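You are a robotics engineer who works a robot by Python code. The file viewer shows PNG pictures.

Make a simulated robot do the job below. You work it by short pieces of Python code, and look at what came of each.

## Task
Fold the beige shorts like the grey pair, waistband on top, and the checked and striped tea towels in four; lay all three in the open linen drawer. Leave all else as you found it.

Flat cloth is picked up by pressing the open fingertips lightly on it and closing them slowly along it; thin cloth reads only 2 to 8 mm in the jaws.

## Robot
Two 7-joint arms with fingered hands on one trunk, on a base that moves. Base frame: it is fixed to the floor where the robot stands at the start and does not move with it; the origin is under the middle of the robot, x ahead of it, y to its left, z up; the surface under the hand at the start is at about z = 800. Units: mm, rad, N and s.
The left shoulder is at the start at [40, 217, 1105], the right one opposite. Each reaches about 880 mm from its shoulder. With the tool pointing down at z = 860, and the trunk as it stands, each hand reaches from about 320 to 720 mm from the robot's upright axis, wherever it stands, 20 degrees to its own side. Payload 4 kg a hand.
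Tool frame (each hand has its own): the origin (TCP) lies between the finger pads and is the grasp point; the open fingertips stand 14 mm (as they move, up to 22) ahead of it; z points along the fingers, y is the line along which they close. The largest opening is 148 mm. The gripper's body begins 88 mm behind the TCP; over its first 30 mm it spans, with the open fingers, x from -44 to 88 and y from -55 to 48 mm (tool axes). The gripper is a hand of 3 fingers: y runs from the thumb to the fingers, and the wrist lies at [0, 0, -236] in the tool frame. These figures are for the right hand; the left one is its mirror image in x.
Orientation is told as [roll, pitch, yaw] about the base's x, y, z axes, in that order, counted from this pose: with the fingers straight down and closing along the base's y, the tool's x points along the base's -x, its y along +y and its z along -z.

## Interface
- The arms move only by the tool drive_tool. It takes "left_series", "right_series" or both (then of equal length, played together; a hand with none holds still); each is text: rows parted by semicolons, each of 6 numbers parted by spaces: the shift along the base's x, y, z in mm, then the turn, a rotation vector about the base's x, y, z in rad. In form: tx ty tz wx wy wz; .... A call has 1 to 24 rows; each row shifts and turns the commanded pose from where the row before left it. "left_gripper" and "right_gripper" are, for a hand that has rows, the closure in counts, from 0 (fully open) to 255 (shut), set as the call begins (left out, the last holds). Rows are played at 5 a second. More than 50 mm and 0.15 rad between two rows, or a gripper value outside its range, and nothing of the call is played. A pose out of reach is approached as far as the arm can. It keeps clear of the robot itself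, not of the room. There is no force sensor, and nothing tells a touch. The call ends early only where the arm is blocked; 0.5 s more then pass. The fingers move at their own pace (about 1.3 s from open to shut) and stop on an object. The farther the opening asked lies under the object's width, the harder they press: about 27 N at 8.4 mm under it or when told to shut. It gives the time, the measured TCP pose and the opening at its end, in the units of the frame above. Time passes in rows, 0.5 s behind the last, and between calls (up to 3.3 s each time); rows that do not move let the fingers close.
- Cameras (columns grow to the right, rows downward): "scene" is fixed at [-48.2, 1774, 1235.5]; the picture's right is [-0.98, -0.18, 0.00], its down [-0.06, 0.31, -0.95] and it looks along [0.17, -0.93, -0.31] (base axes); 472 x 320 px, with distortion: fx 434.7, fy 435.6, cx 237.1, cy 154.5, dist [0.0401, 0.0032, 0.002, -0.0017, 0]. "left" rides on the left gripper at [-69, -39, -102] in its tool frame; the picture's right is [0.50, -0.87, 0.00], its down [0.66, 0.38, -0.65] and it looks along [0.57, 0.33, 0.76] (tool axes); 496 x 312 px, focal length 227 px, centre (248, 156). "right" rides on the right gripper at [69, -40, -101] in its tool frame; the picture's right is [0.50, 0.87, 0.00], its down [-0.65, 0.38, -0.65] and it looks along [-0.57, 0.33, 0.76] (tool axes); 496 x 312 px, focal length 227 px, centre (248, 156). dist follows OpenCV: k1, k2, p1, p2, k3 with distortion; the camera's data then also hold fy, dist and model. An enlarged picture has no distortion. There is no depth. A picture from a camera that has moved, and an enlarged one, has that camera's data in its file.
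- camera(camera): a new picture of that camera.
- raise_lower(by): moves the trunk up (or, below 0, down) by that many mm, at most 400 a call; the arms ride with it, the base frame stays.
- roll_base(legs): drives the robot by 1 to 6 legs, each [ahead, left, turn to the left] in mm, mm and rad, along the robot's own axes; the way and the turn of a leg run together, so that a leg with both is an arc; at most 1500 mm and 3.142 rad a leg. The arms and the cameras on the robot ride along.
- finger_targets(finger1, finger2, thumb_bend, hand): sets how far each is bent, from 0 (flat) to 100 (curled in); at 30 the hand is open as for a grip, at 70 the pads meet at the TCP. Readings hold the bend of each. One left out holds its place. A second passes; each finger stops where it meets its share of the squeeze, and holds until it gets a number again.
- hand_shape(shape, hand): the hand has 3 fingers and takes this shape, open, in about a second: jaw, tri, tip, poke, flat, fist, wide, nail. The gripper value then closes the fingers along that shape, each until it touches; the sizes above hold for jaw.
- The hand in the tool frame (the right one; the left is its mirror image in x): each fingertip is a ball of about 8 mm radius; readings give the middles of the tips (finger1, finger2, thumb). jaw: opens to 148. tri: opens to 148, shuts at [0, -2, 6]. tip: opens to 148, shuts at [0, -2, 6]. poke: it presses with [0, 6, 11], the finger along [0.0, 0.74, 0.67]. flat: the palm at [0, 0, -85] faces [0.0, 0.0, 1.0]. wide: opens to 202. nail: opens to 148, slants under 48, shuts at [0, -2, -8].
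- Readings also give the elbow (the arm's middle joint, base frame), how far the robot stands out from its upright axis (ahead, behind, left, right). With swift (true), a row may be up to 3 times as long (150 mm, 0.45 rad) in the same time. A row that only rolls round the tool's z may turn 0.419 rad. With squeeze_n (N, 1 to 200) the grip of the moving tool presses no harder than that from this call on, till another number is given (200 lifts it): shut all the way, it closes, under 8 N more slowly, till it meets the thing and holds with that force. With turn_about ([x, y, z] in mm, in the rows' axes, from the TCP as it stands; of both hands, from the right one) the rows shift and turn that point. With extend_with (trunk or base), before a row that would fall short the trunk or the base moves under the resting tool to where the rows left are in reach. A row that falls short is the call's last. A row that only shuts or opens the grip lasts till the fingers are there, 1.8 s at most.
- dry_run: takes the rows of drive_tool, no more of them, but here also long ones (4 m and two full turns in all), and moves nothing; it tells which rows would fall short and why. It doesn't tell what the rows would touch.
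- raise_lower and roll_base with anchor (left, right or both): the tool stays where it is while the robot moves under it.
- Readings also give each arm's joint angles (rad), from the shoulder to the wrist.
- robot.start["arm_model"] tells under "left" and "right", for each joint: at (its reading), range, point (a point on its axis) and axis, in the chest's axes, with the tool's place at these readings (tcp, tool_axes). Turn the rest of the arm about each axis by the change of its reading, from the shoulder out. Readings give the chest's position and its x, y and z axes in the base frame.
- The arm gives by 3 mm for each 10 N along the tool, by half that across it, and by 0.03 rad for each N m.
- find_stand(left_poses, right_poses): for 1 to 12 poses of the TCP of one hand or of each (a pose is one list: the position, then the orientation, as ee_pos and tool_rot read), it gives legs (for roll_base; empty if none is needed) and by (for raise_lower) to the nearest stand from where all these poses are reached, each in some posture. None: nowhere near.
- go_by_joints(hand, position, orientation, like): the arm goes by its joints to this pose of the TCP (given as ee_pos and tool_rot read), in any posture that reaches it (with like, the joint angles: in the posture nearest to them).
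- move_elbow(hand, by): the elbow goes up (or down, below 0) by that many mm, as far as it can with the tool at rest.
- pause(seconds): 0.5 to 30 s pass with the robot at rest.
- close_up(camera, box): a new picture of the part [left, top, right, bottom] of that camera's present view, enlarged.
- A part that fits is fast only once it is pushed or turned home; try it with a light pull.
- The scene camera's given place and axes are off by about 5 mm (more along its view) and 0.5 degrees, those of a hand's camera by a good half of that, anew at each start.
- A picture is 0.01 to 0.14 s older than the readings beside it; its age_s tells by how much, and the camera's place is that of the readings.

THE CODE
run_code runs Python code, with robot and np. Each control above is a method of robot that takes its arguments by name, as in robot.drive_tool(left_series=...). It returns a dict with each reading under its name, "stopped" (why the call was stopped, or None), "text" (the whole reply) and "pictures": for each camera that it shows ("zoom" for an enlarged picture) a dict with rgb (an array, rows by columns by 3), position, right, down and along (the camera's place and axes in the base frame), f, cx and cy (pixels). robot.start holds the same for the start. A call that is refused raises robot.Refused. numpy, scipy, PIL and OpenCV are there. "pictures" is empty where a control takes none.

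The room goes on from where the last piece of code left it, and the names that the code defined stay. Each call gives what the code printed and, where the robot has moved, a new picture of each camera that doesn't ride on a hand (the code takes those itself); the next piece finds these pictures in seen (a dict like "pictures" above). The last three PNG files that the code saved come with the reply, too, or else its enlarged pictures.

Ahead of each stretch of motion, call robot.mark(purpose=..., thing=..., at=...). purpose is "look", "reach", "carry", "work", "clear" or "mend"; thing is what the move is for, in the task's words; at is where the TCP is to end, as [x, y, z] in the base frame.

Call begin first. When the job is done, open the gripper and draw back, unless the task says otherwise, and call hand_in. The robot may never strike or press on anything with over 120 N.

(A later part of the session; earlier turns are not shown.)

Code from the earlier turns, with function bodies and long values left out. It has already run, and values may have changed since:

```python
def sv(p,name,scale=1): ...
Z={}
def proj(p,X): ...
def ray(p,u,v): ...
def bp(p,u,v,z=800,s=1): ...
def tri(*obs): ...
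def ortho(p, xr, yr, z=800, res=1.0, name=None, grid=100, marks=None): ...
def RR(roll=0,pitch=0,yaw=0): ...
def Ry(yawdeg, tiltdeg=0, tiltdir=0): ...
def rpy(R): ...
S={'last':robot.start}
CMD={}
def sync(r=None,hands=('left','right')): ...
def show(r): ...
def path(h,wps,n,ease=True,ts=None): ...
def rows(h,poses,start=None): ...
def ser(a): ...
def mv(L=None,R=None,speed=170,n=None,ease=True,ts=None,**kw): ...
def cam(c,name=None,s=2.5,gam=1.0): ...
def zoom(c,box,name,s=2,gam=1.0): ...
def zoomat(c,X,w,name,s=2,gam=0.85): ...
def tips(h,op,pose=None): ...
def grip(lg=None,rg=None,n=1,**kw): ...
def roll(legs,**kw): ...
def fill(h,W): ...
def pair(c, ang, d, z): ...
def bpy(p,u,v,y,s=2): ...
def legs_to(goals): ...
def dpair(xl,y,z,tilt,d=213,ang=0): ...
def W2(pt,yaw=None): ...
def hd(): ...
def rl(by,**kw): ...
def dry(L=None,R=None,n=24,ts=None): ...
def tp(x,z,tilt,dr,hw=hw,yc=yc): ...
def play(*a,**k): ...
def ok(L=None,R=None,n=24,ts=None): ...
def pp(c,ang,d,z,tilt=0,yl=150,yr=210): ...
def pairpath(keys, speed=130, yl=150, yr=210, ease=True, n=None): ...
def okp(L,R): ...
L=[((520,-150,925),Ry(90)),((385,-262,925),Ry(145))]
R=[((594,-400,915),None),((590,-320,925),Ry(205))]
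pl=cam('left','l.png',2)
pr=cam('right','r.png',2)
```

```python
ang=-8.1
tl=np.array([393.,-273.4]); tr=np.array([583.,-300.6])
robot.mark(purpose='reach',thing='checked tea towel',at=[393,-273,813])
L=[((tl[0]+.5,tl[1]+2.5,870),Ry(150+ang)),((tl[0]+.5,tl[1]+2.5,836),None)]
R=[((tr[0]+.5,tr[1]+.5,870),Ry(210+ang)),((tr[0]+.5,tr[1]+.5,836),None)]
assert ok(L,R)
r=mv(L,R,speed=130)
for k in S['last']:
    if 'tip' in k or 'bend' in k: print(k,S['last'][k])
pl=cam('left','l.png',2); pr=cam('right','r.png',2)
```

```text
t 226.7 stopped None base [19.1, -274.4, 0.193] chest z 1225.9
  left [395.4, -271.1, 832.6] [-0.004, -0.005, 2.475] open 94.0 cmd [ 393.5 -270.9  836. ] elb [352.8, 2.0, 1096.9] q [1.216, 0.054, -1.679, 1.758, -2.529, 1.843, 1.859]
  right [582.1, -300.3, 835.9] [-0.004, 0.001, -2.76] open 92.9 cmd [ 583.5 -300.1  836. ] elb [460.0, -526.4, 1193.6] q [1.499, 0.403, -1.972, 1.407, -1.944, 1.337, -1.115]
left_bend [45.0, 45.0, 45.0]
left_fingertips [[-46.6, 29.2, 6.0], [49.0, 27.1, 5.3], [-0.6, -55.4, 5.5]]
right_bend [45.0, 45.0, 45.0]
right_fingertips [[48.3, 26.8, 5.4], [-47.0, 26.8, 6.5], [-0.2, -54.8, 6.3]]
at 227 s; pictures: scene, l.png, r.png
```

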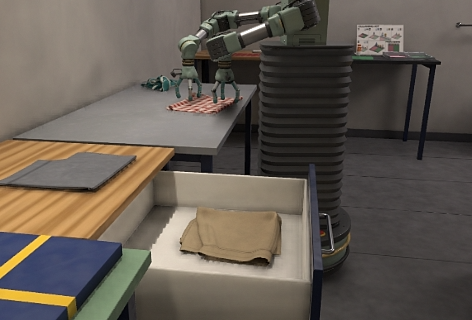

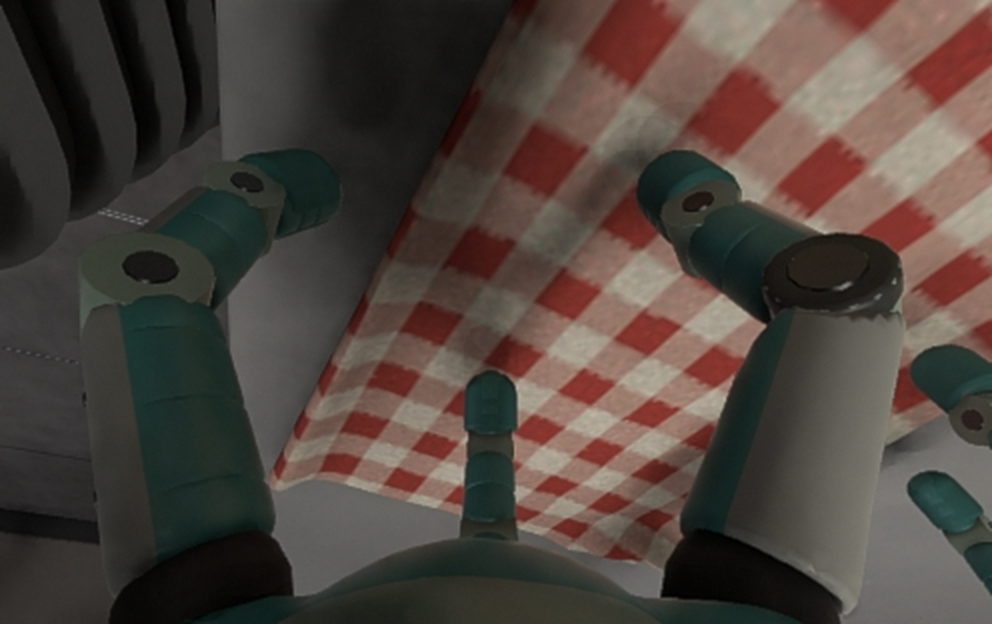

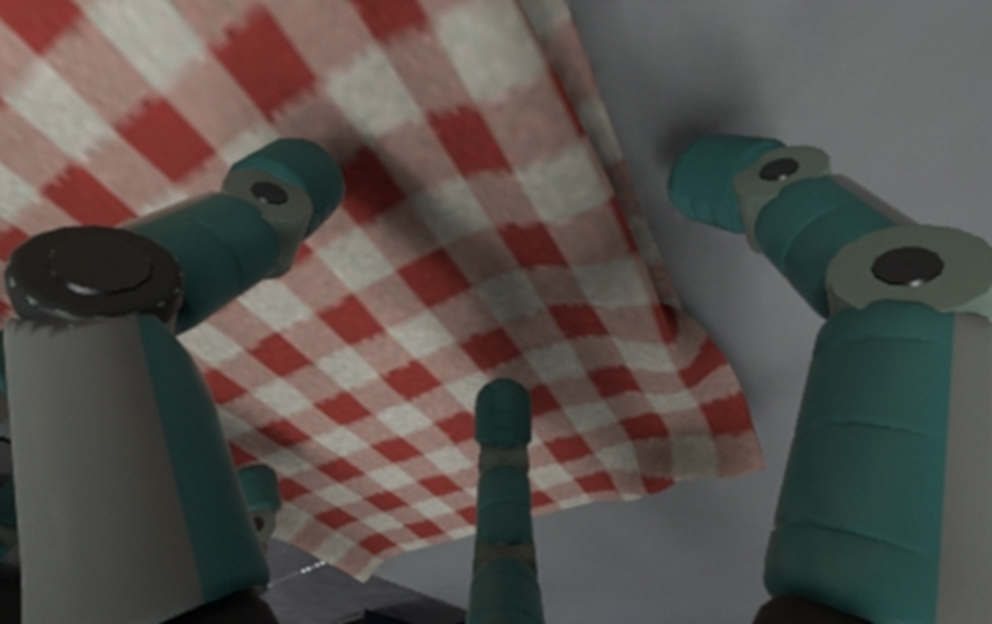

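```python
r=mv([((391.5,-273,815.2),None)],[((584,-300.3,812.5),None)],n=4)
robot.mark(purpose='work',thing='checked tea towel',at=[583,-301,813])
r=robot.finger_targets(hand='right',finger1=40,finger2=71,thumb_bend=71); show(r); print(r['right_bend'],r['right_fingertips'])
pl=cam('left','l.png',2); pr=cam('right','r.png',2)
z=zoom('scene',[160,85,245,125],'z',2.2)
```

```text
t 228.0 stopped None base [19.1, -274.4, 0.193] chest z 1226.1
  left [391.5, -276.2, 815.0] [-0.002, 0.003, 2.478] open 93.8 cmd [ 391.5 -273.   815.2] elb [346.9, -0.7, 1087.2] q [1.178, 0.045, -1.696, 1.737, -2.559, 1.813, 1.871]
  right [582.8, -300.2, 816.2] [0.0, -0.003, -2.762] open 93.0 cmd [ 584.  -300.3  812.5] elb [459.8, -518.8, 1177.0] q [1.459, 0.386, -1.977, 1.36, -1.951, 1.311, -1.124]
t 229.4 stopped None base [19.1, -274.4, 0.193] chest z 1227.6
  left [391.7, -276.3, 815.0] [-0.002, 0.004, 2.481] open 94.8 cmd [ 391.5 -273.   815.2] elb [347.5, -1.5, 1083.5] q [1.178, 0.047, -1.695, 1.733, -2.559, 1.812, 1.869]
  right [580.6, -300.8, 819.7] [0.007, -0.023, -2.764] open 52.4 cmd [ 584.  -300.3  812.5] elb [462.3, -519.5, 1179.3] q [1.466, 0.377, -1.981, 1.347, -1.936, 1.335, -1.141]
[40.0, 51.0, 70.0] [[55.1, 31.5, 6.1], [-36.9, 20.1, 9.7], [-0.1, -5.6, 4.8]]
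at 230 s; pictures: scene, l.png, r.png, z.png
```

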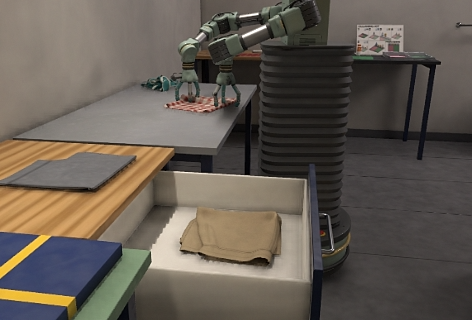

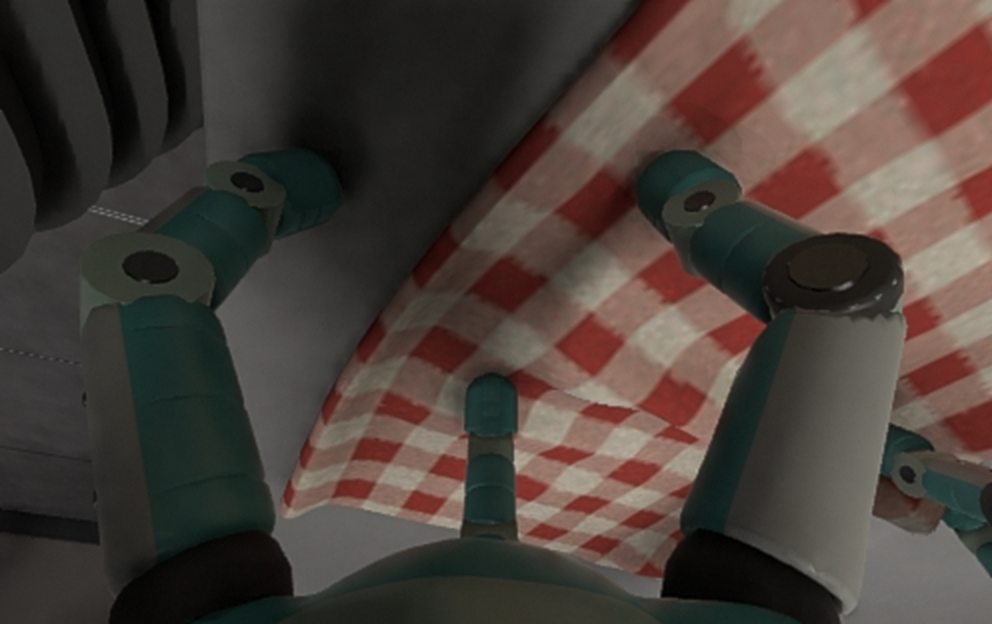

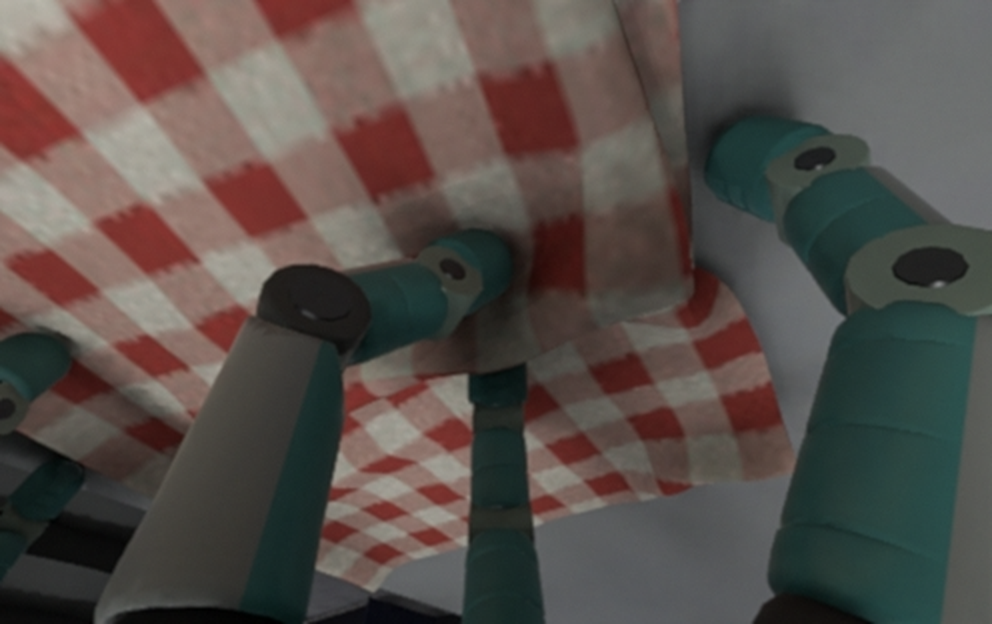

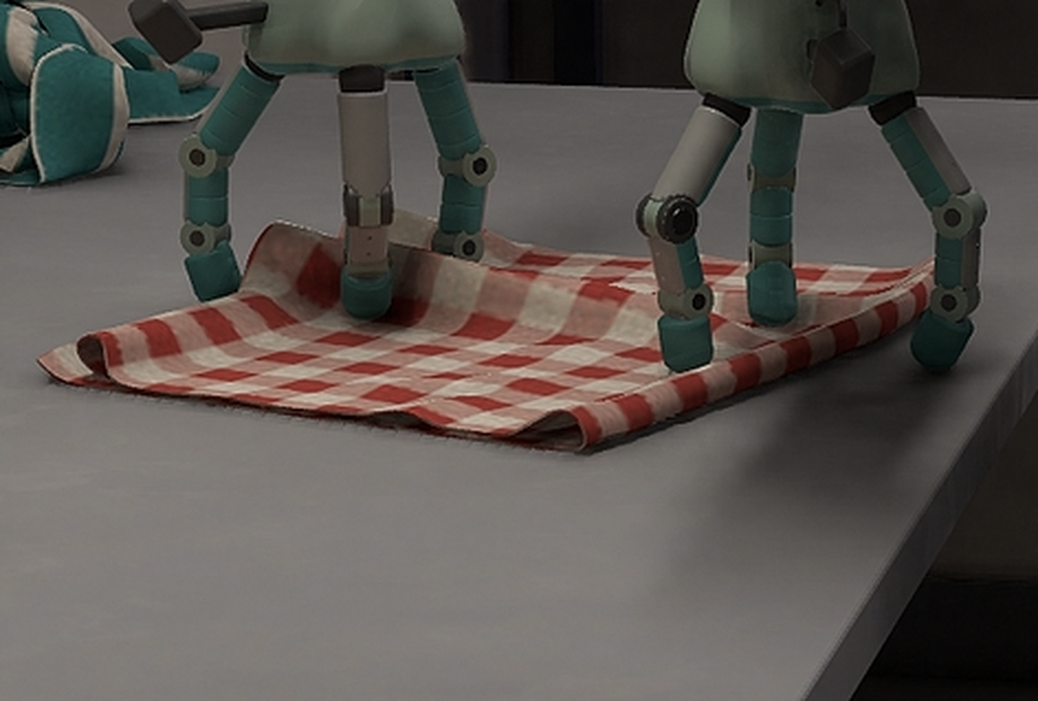

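```python
r=mv(None,[((584,-300.3,816.5),None)],n=2); print(r['right_bend'],r['right_fingertips'])
if r['right_bend'][1]<66:
    r=robot.finger_targets(hand='right',finger2=71); show(r); print(r['right_bend'],r['right_fingertips'])
pl=cam('left','l.png',2); pr=cam('right','r.png',2)
z=zoom('scene',[160,85,245,125],'z',2.2)
```

```text
t 231.8 stopped None base [19.2, -274.4, 0.193] chest z 1226.2
  left [391.2, -276.1, 815.0] [-0.001, 0.007, 2.479] open 94.2 cmd [ 391.5 -273.   815.2] elb [348.2, -1.2, 1081.0] q [1.178, 0.047, -1.695, 1.735, -2.559, 1.813, 1.873]
  right [582.6, -299.5, 817.9] [-0.006, -0.004, -2.761] open 52.2 cmd [ 584.  -300.3  816.5] elb [460.1, -522.3, 1178.1] q [1.463, 0.389, -1.974, 1.367, -1.946, 1.312, -1.124]
[40.0, 66.0, 69.0] [[55.1, 31.5, 6.1], [-14.1, 3.6, 7.8], [-0.7, -7.2, 4.5]]
at 232 s; pictures: scene, l.png, r.png, z.png
```

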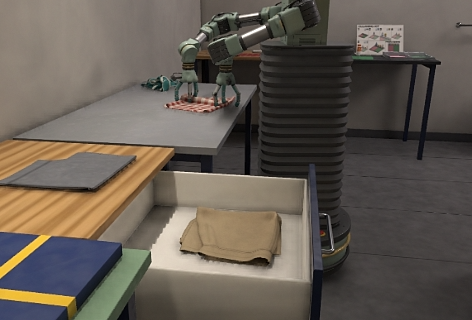

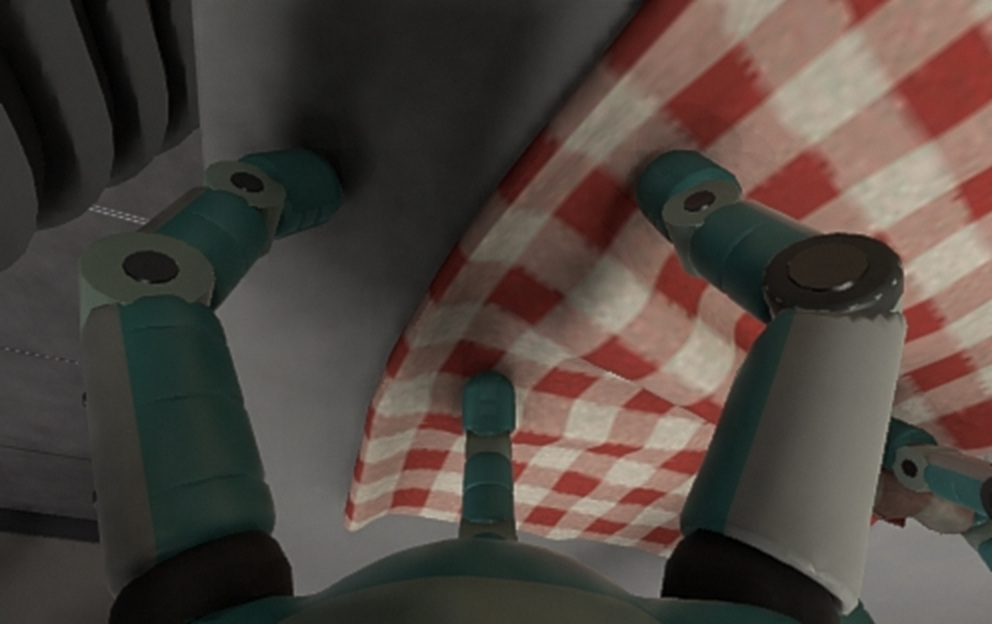

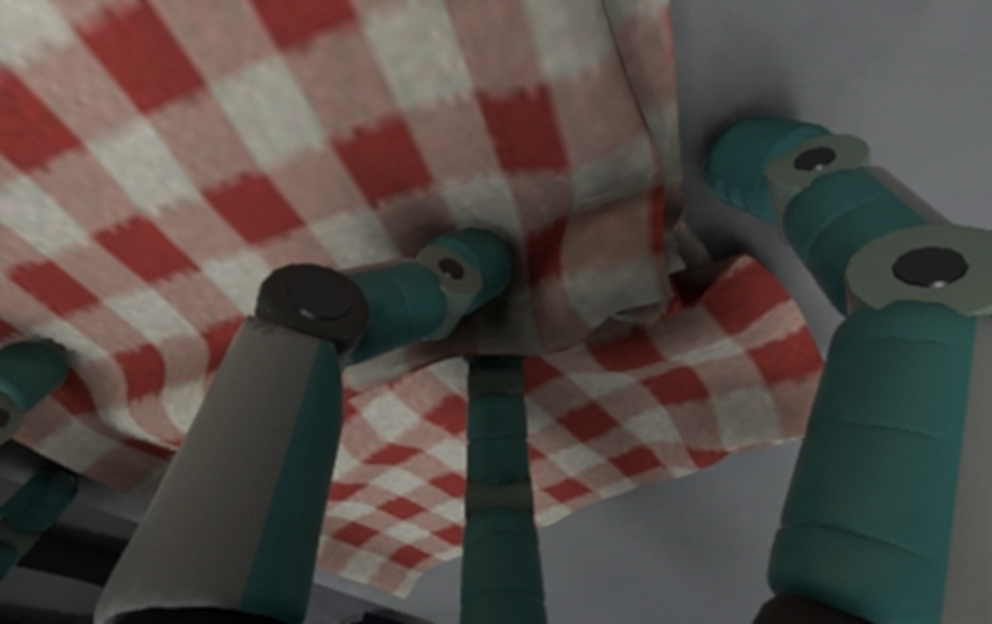

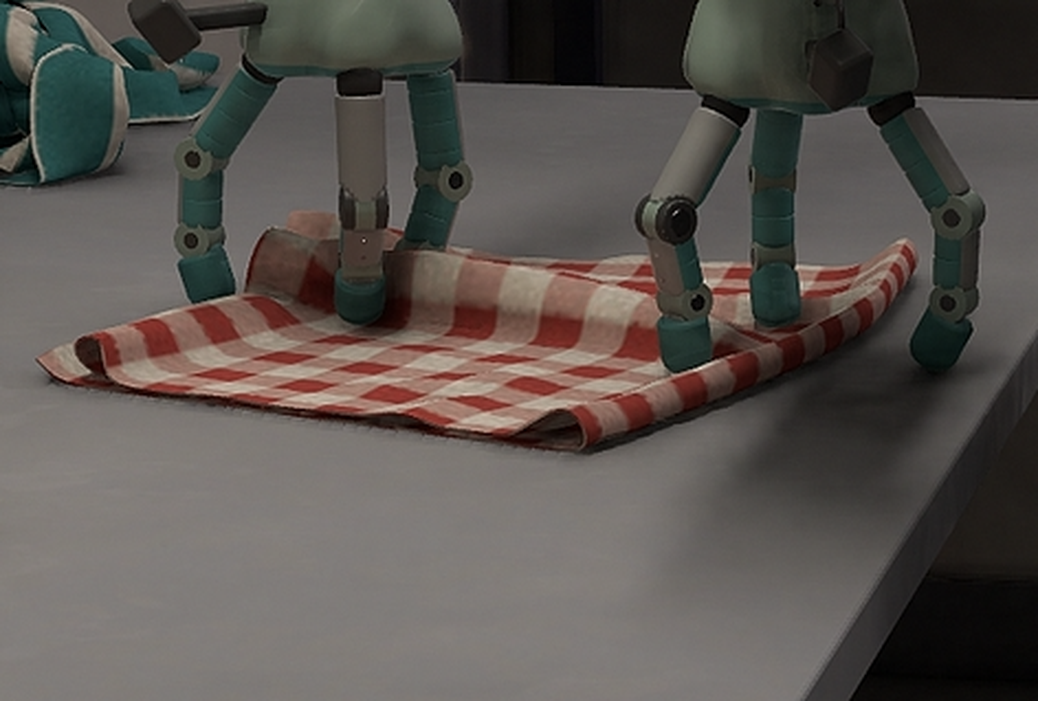

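```python
def wt(h,r=None):
    r=r or S['last']; p=np.array(r[h+'_ee_pos']); Rm=RR(*r[h+'_tool_rot'])
    return [p+Rm@np.array(v) for v in r[h+'_fingertips']]
print(np.round(wt('left')),np.round(wt('right')))
ortho(pl,(300,680),(-520,-80),804,0.5,'ol.png',50,marks=wt('left')+wt('right'))
ortho(pr,(300,680),(-520,-80),804,0.5,'or.png',50,marks=wt('left')+wt('right'));
```

```text
[[ 337. -270.  809.]
 [ 411. -327.  809.]
 [ 425. -232.  810.]] [[ 645. -308.  811.]
 [ 571. -308.  810.]
 [ 579. -293.  813.]]
at 232 s; pictures: ol.png, or.png
```

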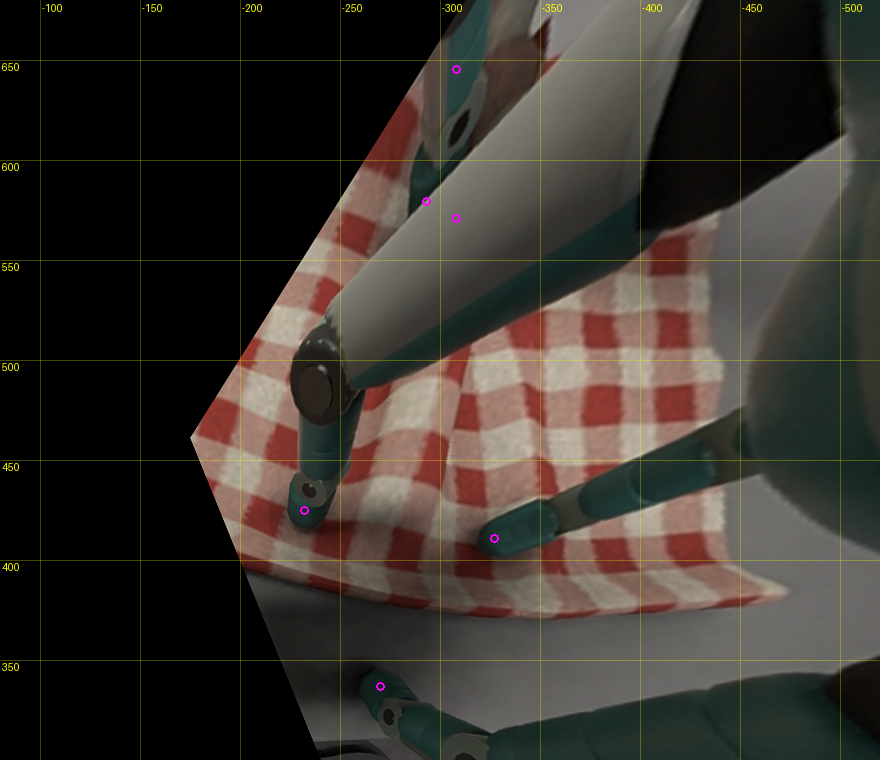

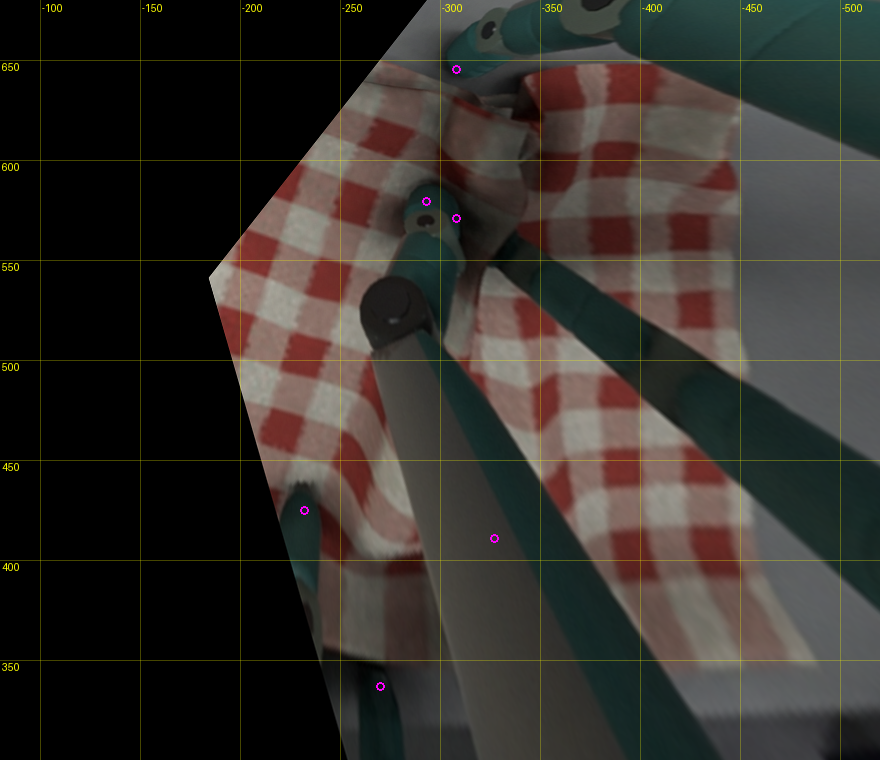

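```python
z=zoom('left',[160,60,400,280],'zl',2.4,gam=0.75)
z=zoom('scene',[195,95,240,125],'z',2.2,gam=0.8)
```

```text
at 232 s; pictures: zl.png, z.png
```

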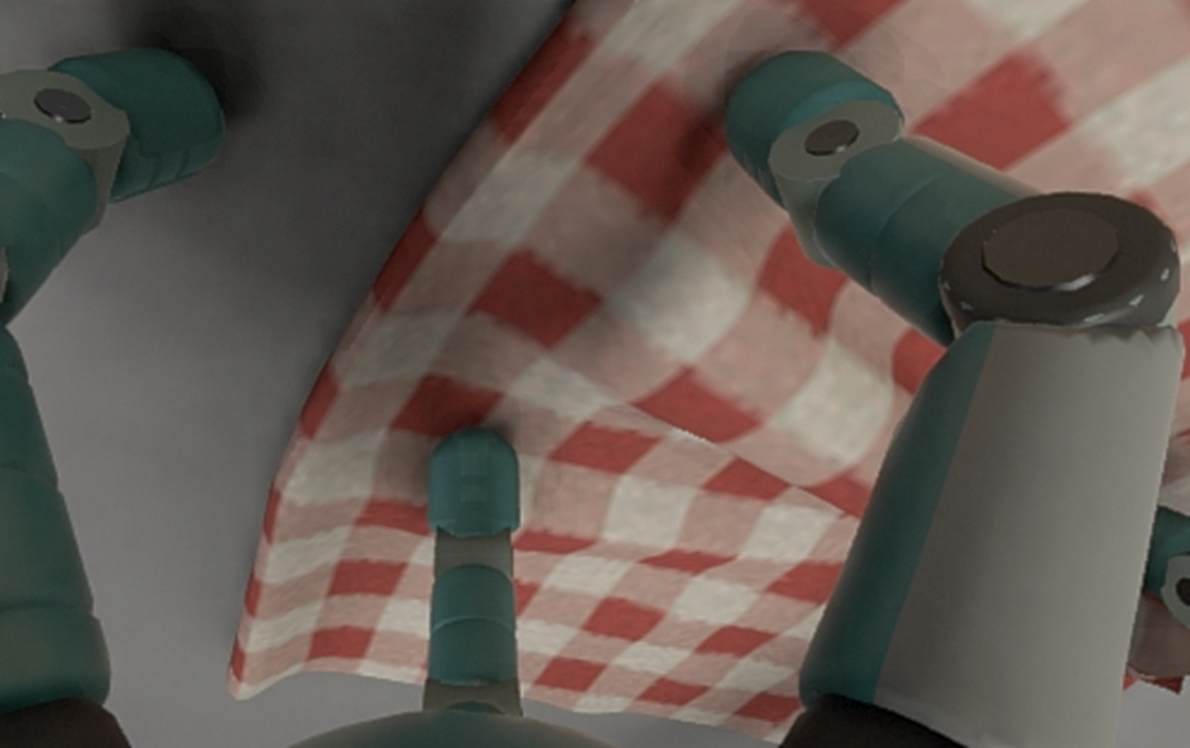

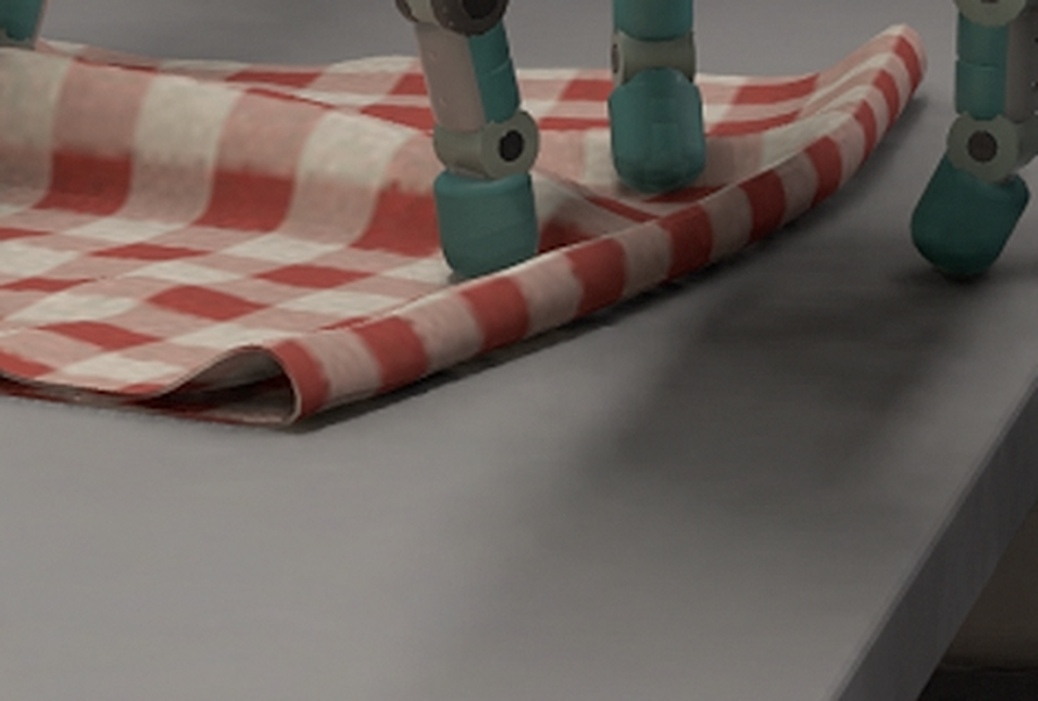

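```python
p=Z['zl']
for n,(u,v) in dict(r1a=(340,642),r2a=(367,577),r3a=(395,515),r4a=(450,400),r4b=(605,445),r3b=(540,543),r2b=(615,615),r5a=(538,300),r6a=(655,150),r7a=(835,0),r7b=(1000,115)).items():
    print(n,np.round(bp(p,u,v,804,2.4),0))
```

```text
r1a [ 405. -424.  804.]
r2a [ 403. -386.  804.]
r3a [ 401. -356.  804.]
r4a [ 400. -313.  804.]
r4b [ 437. -314.  804.]
r3b [ 439. -354.  804.]
r2b [ 474. -379.  804.]
r5a [ 405. -282.  804.]
r6a [ 410. -247.  804.]
r7a [ 422. -217.  804.]
r7b [ 457. -221.  804.]
at 232 s; pictures: none, as the robot has not moved
```

```python
robot.mark(purpose='reach',thing='checked tea towel',at=[411,-270,815])
L=[((394,-272,826),None),((409,-268.5,826),None),((411.5,-268,816),None)]
assert ok(L,None)
r=mv(L,None,n=4,ease=False,ts=[1,2.3,4])
robot.mark(purpose='work',thing='checked tea towel',at=[411,-270,815])
r=robot.finger_targets(hand='left',finger1=42,finger2=71,thumb_bend=71); show(r); print(r['left_bend'],r['left_fingertips'],r['right_bend'])
pl=cam('left','l.png',2); pr=cam('right','r.png',2)
z=zoom('scene',[160,85,245,125],'z',2.2)
```

```text
t 233.2 stopped None base [19.1, -274.4, 0.193] chest z 1226.3
  left [410.3, -269.3, 816.2] [-0.001, -0.001, 2.475] open 95.0 cmd [ 411.5 -268.   816. ] elb [350.5, 2.6, 1089.3] q [1.192, 0.051, -1.684, 1.676, -2.525, 1.794, 1.81]
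  right [583.0, -299.7, 817.9] [-0.004, 0.0, -2.762] open 52.6 cmd [ 584.  -300.3  816.5] elb [458.1, -524.8, 1178.6] q [1.463, 0.391, -1.974, 1.37, -1.951, 1.309, -1.121]
t 234.5 stopped None base [19.1, -274.4, 0.193] chest z 1226.3
  left [413.3, -271.2, 819.2] [0.001, 0.013, 2.476] open 47.4 cmd [ 411.5 -268.   816. ] elb [351.0, 0.0, 1091.6] q [1.194, 0.054, -1.677, 1.681, -2.531, 1.789, 1.815]
  right [582.6, -299.8, 817.9] [-0.004, 0.0, -2.763] open 52.3 cmd [ 584.  -300.3  816.5] elb [458.1, -524.8, 1178.6] q [1.463, 0.391, -1.974, 1.368, -1.95, 1.309, -1.121]
[42.0, 59.0, 70.0] [[-51.1, 29.0, 6.5], [25.7, 10.0, 9.3], [0.8, -6.0, 4.7]] [40.0, 67.0, 69.0]
at 235 s; pictures: scene, l.png, r.png, z.png
```

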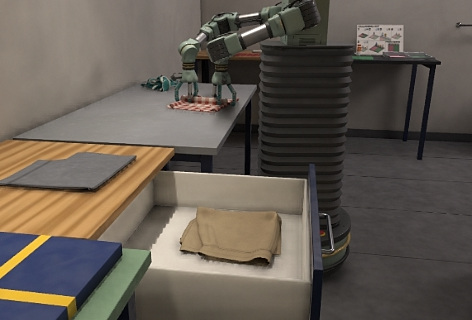

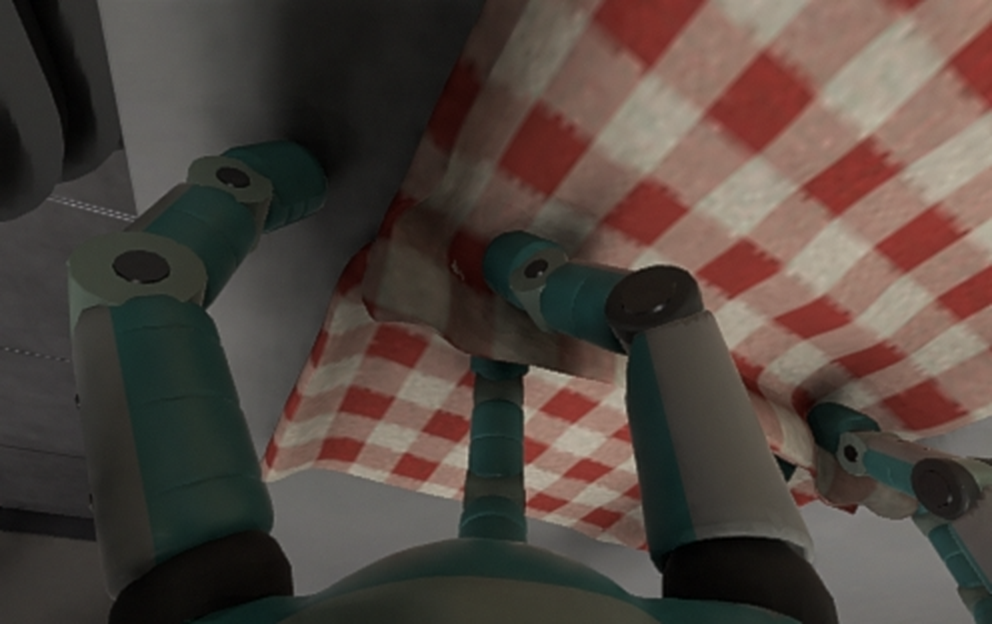

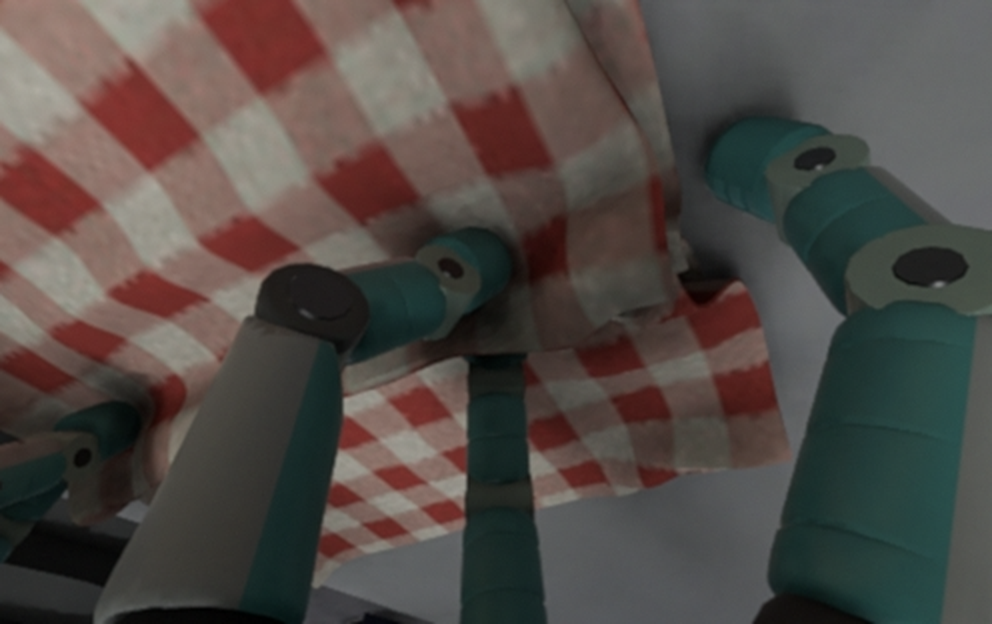

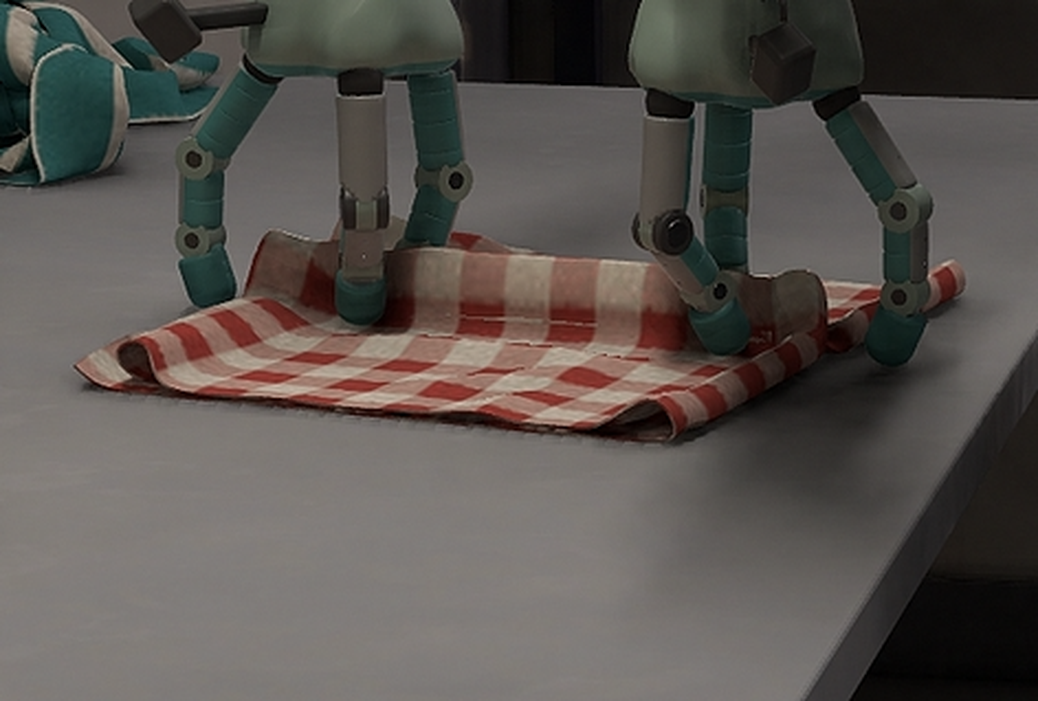

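```python
r=mv([((411.5,-268,820.5),None)],None,n=2); print(r['left_bend'],r['left_fingertips'],r['right_bend'],r['right_fingertips'])
for h in ('left','right'):
    t=np.array(r[h+'_fingertips']); print(h,np.linalg.norm(t[1]-t[2]))
```

```text
t 235.7 stopped None base [19.1, -274.4, 0.193] chest z 1226.2
  left [411.6, -268.6, 819.1] [-0.003, 0.0, 2.477] open 47.9 cmd [ 411.5 -268.   820.5] elb [350.5, 2.8, 1092.3] q [1.199, 0.049, -1.682, 1.677, -2.524, 1.801, 1.813]
  right [582.4, -299.5, 818.0] [-0.008, -0.002, -2.758] open 52.6 cmd [ 584.  -300.3  816.5] elb [458.1, -524.8, 1178.6] q [1.463, 0.391, -1.974, 1.37, -1.95, 1.311, -1.121]
[42.0, 66.0, 69.0] [[-51.1, 29.0, 6.5], [12.9, 4.4, 7.6], [0.8, -6.0, 4.7]] [40.0, 66.0, 70.0] [[55.1, 31.5, 6.1], [-13.4, 4.8, 6.7], [-0.7, -7.2, 4.5]]
left 16.216658102087496
right 17.61050822662424
at 236 s; pictures: scene
```

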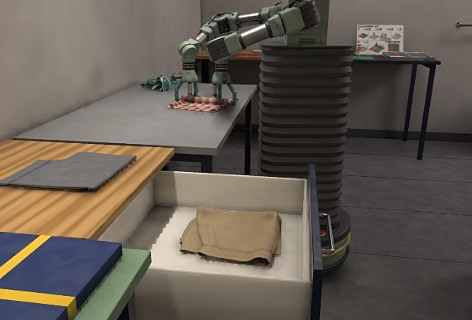

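```python
robot.mark(purpose='work',thing='checked tea towel',at=[411,-268,1000])
L=[((411.5,-268,905),None)]; R=[((584,-300.3,904),None)]
assert ok(L,R)
r=mv(L,R,speed=110); print(r['left_bend'],r['right_bend'])
pl=cam('left','l.png',2); pr=cam('right','r.png',2)
z=zoom('scene',[160,75,245,125],'z',2.2)
```

```text
t 237.2 stopped None base [19.1, -274.4, 0.193] chest z 1227.0
  left [412.8, -268.4, 901.7] [-0.005, -0.004, 2.478] open 48.3 cmd [ 411.5 -268.   905. ] elb [365.7, 8.0, 1144.7] q [1.349, 0.059, -1.604, 1.785, -2.423, 1.922, 1.817]
  right [584.8, -300.9, 902.8] [-0.004, 0.003, -2.759] open 52.7 cmd [ 584.  -300.3  904. ] elb [461.9, -538.3, 1235.4] q [1.628, 0.435, -1.957, 1.487, -1.897, 1.433, -1.14]
[42.0, 67.0, 69.0] [40.0, 67.0, 70.0]
at 237 s; pictures: scene, l.png, r.png, z.png
```

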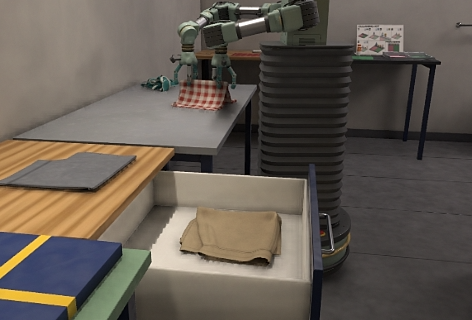

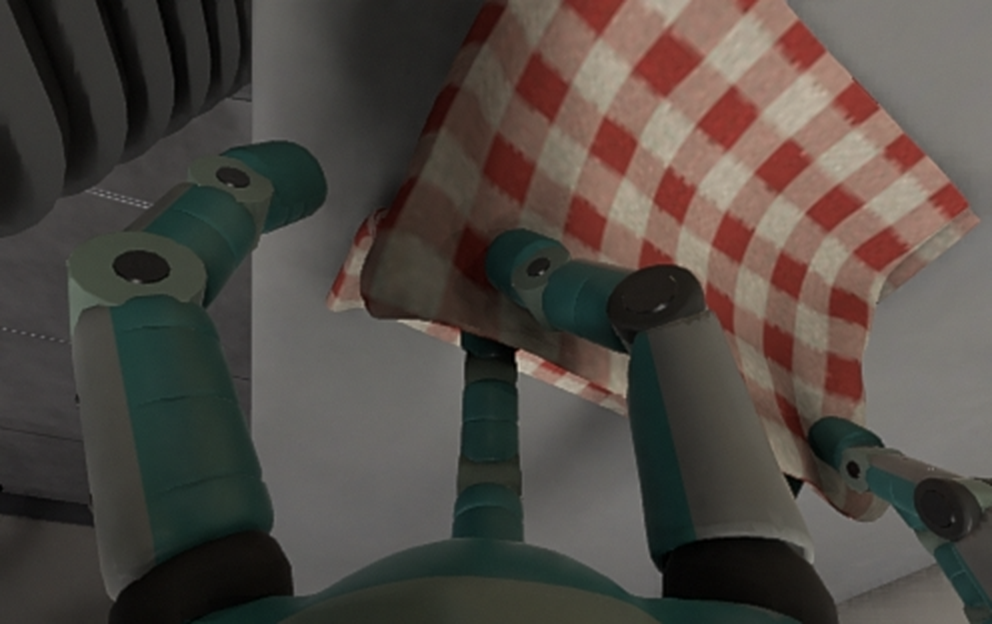

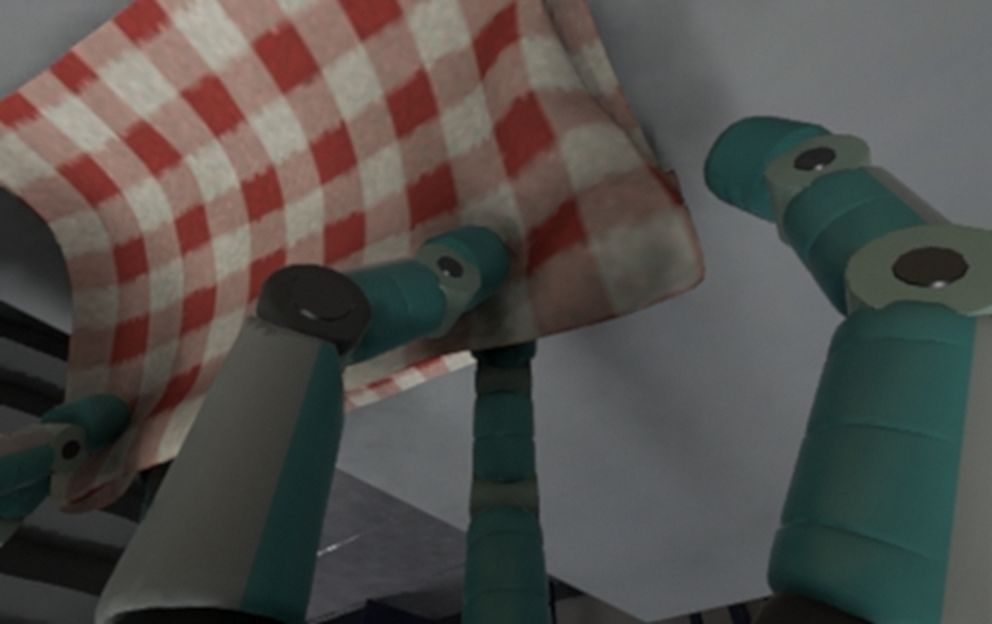

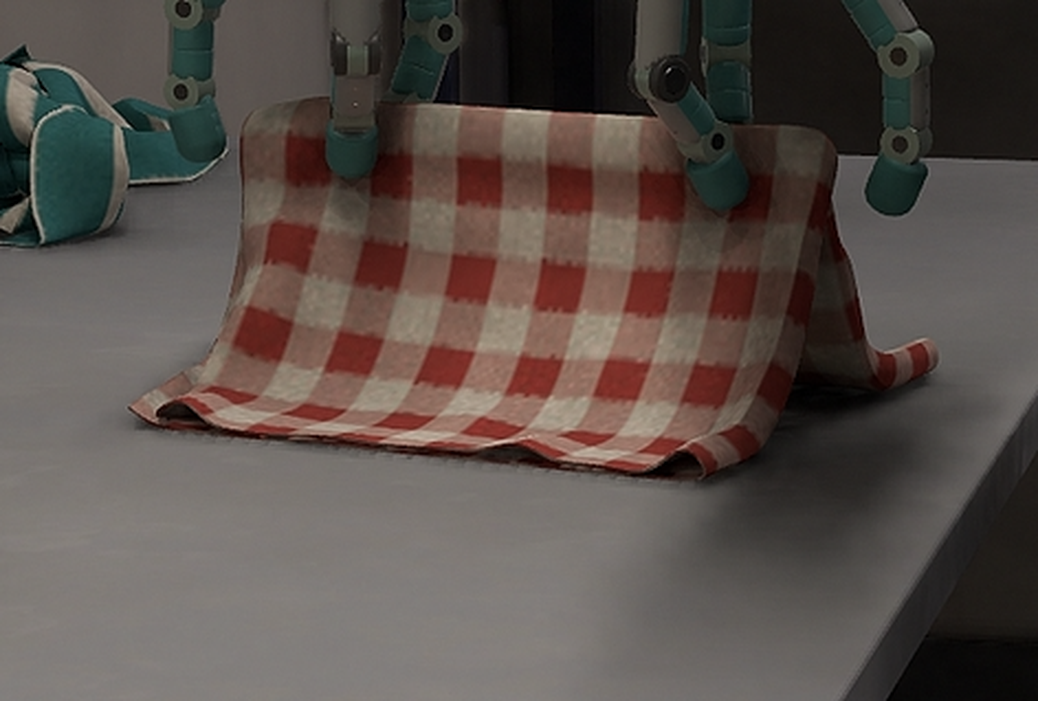

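```python
pL,pR=CMD['left'][0],CMD['right'][0]
c=(pL+pR)/2; d=np.linalg.norm((pR-pL)[:2]); a0=np.degrees(np.arctan2(*(pR-pL)[1::-1])); print(c,d,a0)
YL=141.9-a0; YR=201.9-a0
bx,by,bh=S['last']['robot x, y, heading']
a1=np.degrees(bh)-82.5
c1=np.array([bx,by])+470*np.array([np.cos(bh-0.1),np.sin(bh-0.1)]); print(c1,a1)
keys=[(c[0],c[1],a0,d,904.5,0),(c[0],c[1],a0,d,985,0),(c[0]-3,c[1]+15,a0-18,d,1020,0),(c1[0],c1[1],a1,d,1025,0)]
L,R=pairpath(keys,speed=130,yl=YL,yr=YR)
assert okp(L,R)
r=play(L,R); print(r['left_bend'],r['right_bend'])
pl=cam('left','l.png',2); pr=cam('right','r.png',2)
z=zoom('scene',[160,50,260,125],'z',2.2)
```

```text
[ 497.75 -284.15  904.5 ] 175.49797719631985 -10.605616617169334
[ 487.06894951 -230.75298072] -71.44191455397511
t 240.5 stopped None base [19.1, -274.4, 0.193] chest z 1226.6
  left [458.0, -148.2, 1024.7] [-0.001, 0.001, 1.417] open 48.1 cmd [ 459.1 -147.6 1025. ] elb [341.3, 108.3, 1270.2] q [1.691, 0.344, -1.616, 1.817, -2.059, 1.862, 0.525]
  right [517.3, -314.5, 1024.3] [-0.006, -0.004, 2.464] open 53.1 cmd [ 515.  -313.9 1025. ] elb [440.9, -588.4, 1302.9] q [1.827, 0.567, -1.82, 1.847, -1.904, 1.682, 0.031]
[42.0, 67.0, 69.0] [40.0, 67.0, 70.0]
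at 241 s; pictures: scene, l.png, r.png, z.png
```

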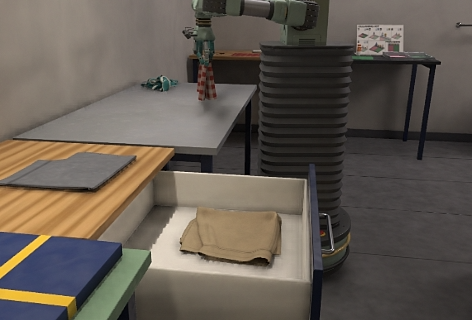

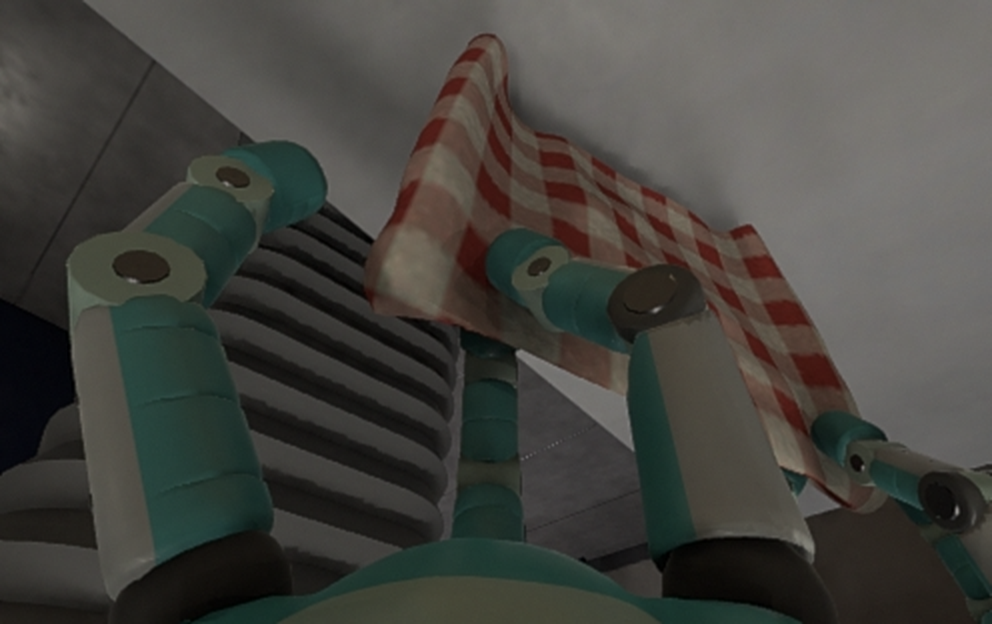

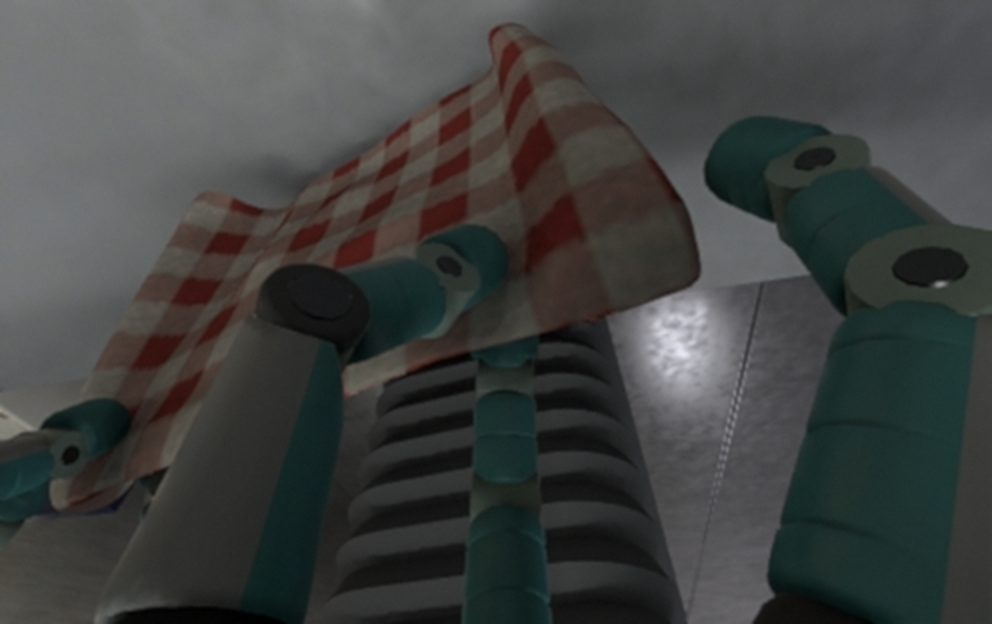

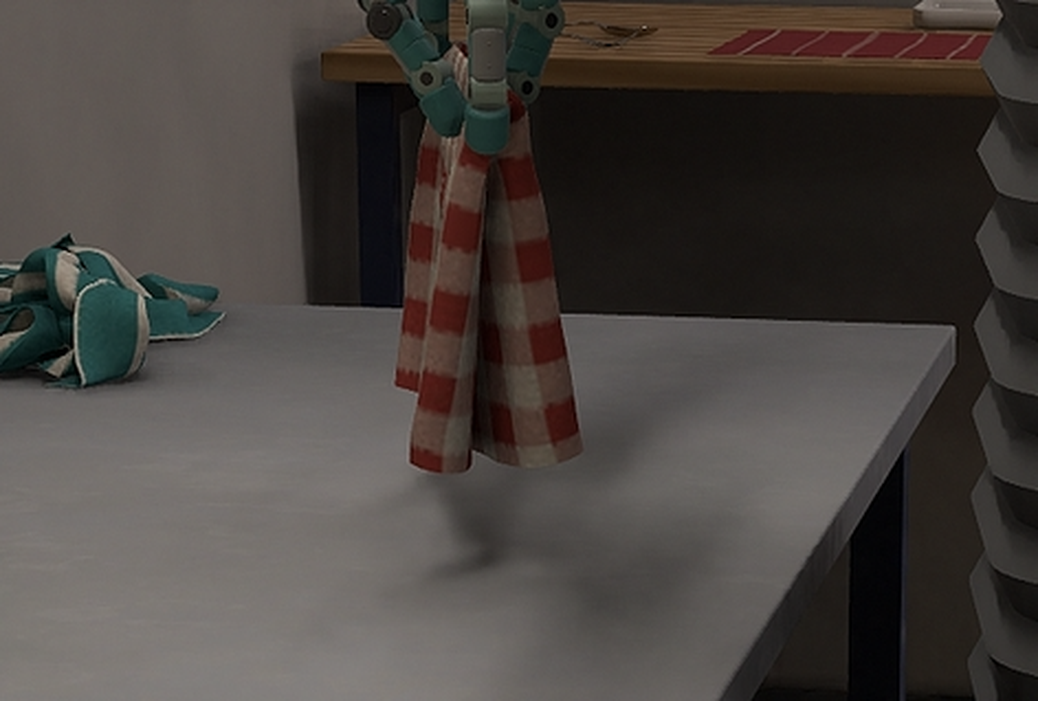

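```python
robot.mark(purpose='carry',thing='checked tea towel',at=[105,935,800])
lg=legs_to([(10,-90,0.62),(5,75,1.08),(58,168,1.43)]); print(lg)
r=roll(lg); print(r['left_bend'],r['right_bend'])
pl=cam('left','l.png',2); pr=cam('right','r.png',2); cam('scene','s.png',2);
```

```text
[[65.0, 174.3, 0.427], [121.7, 113.7, 0.46], [105.4, -21.6, 0.35]]
t 246.0 stopped None base [52.9, 168.3, 1.434] chest z 1227.1
  left [79.6, 624.9, 1023.2] [-0.001, 0.001, 2.654] open 48.2 cmd [  79.6  624.9 1023.2] elb [-200.2, 594.6, 1269.1] q [1.691, 0.342, -1.618, 1.813, -2.059, 1.862, 0.524]
  right [256.2, 623.0, 1023.3] [0.001, 0.002, -2.589] open 53.0 cmd [ 256.2  623.  1023.3] elb [484.6, 464.1, 1300.9] q [1.829, 0.564, -1.822, 1.847, -1.908, 1.686, 0.038]
[42.0, 67.0, 69.0] [40.0, 67.0, 70.0]
at 247 s; pictures: scene, l.png, r.png, s.png
```

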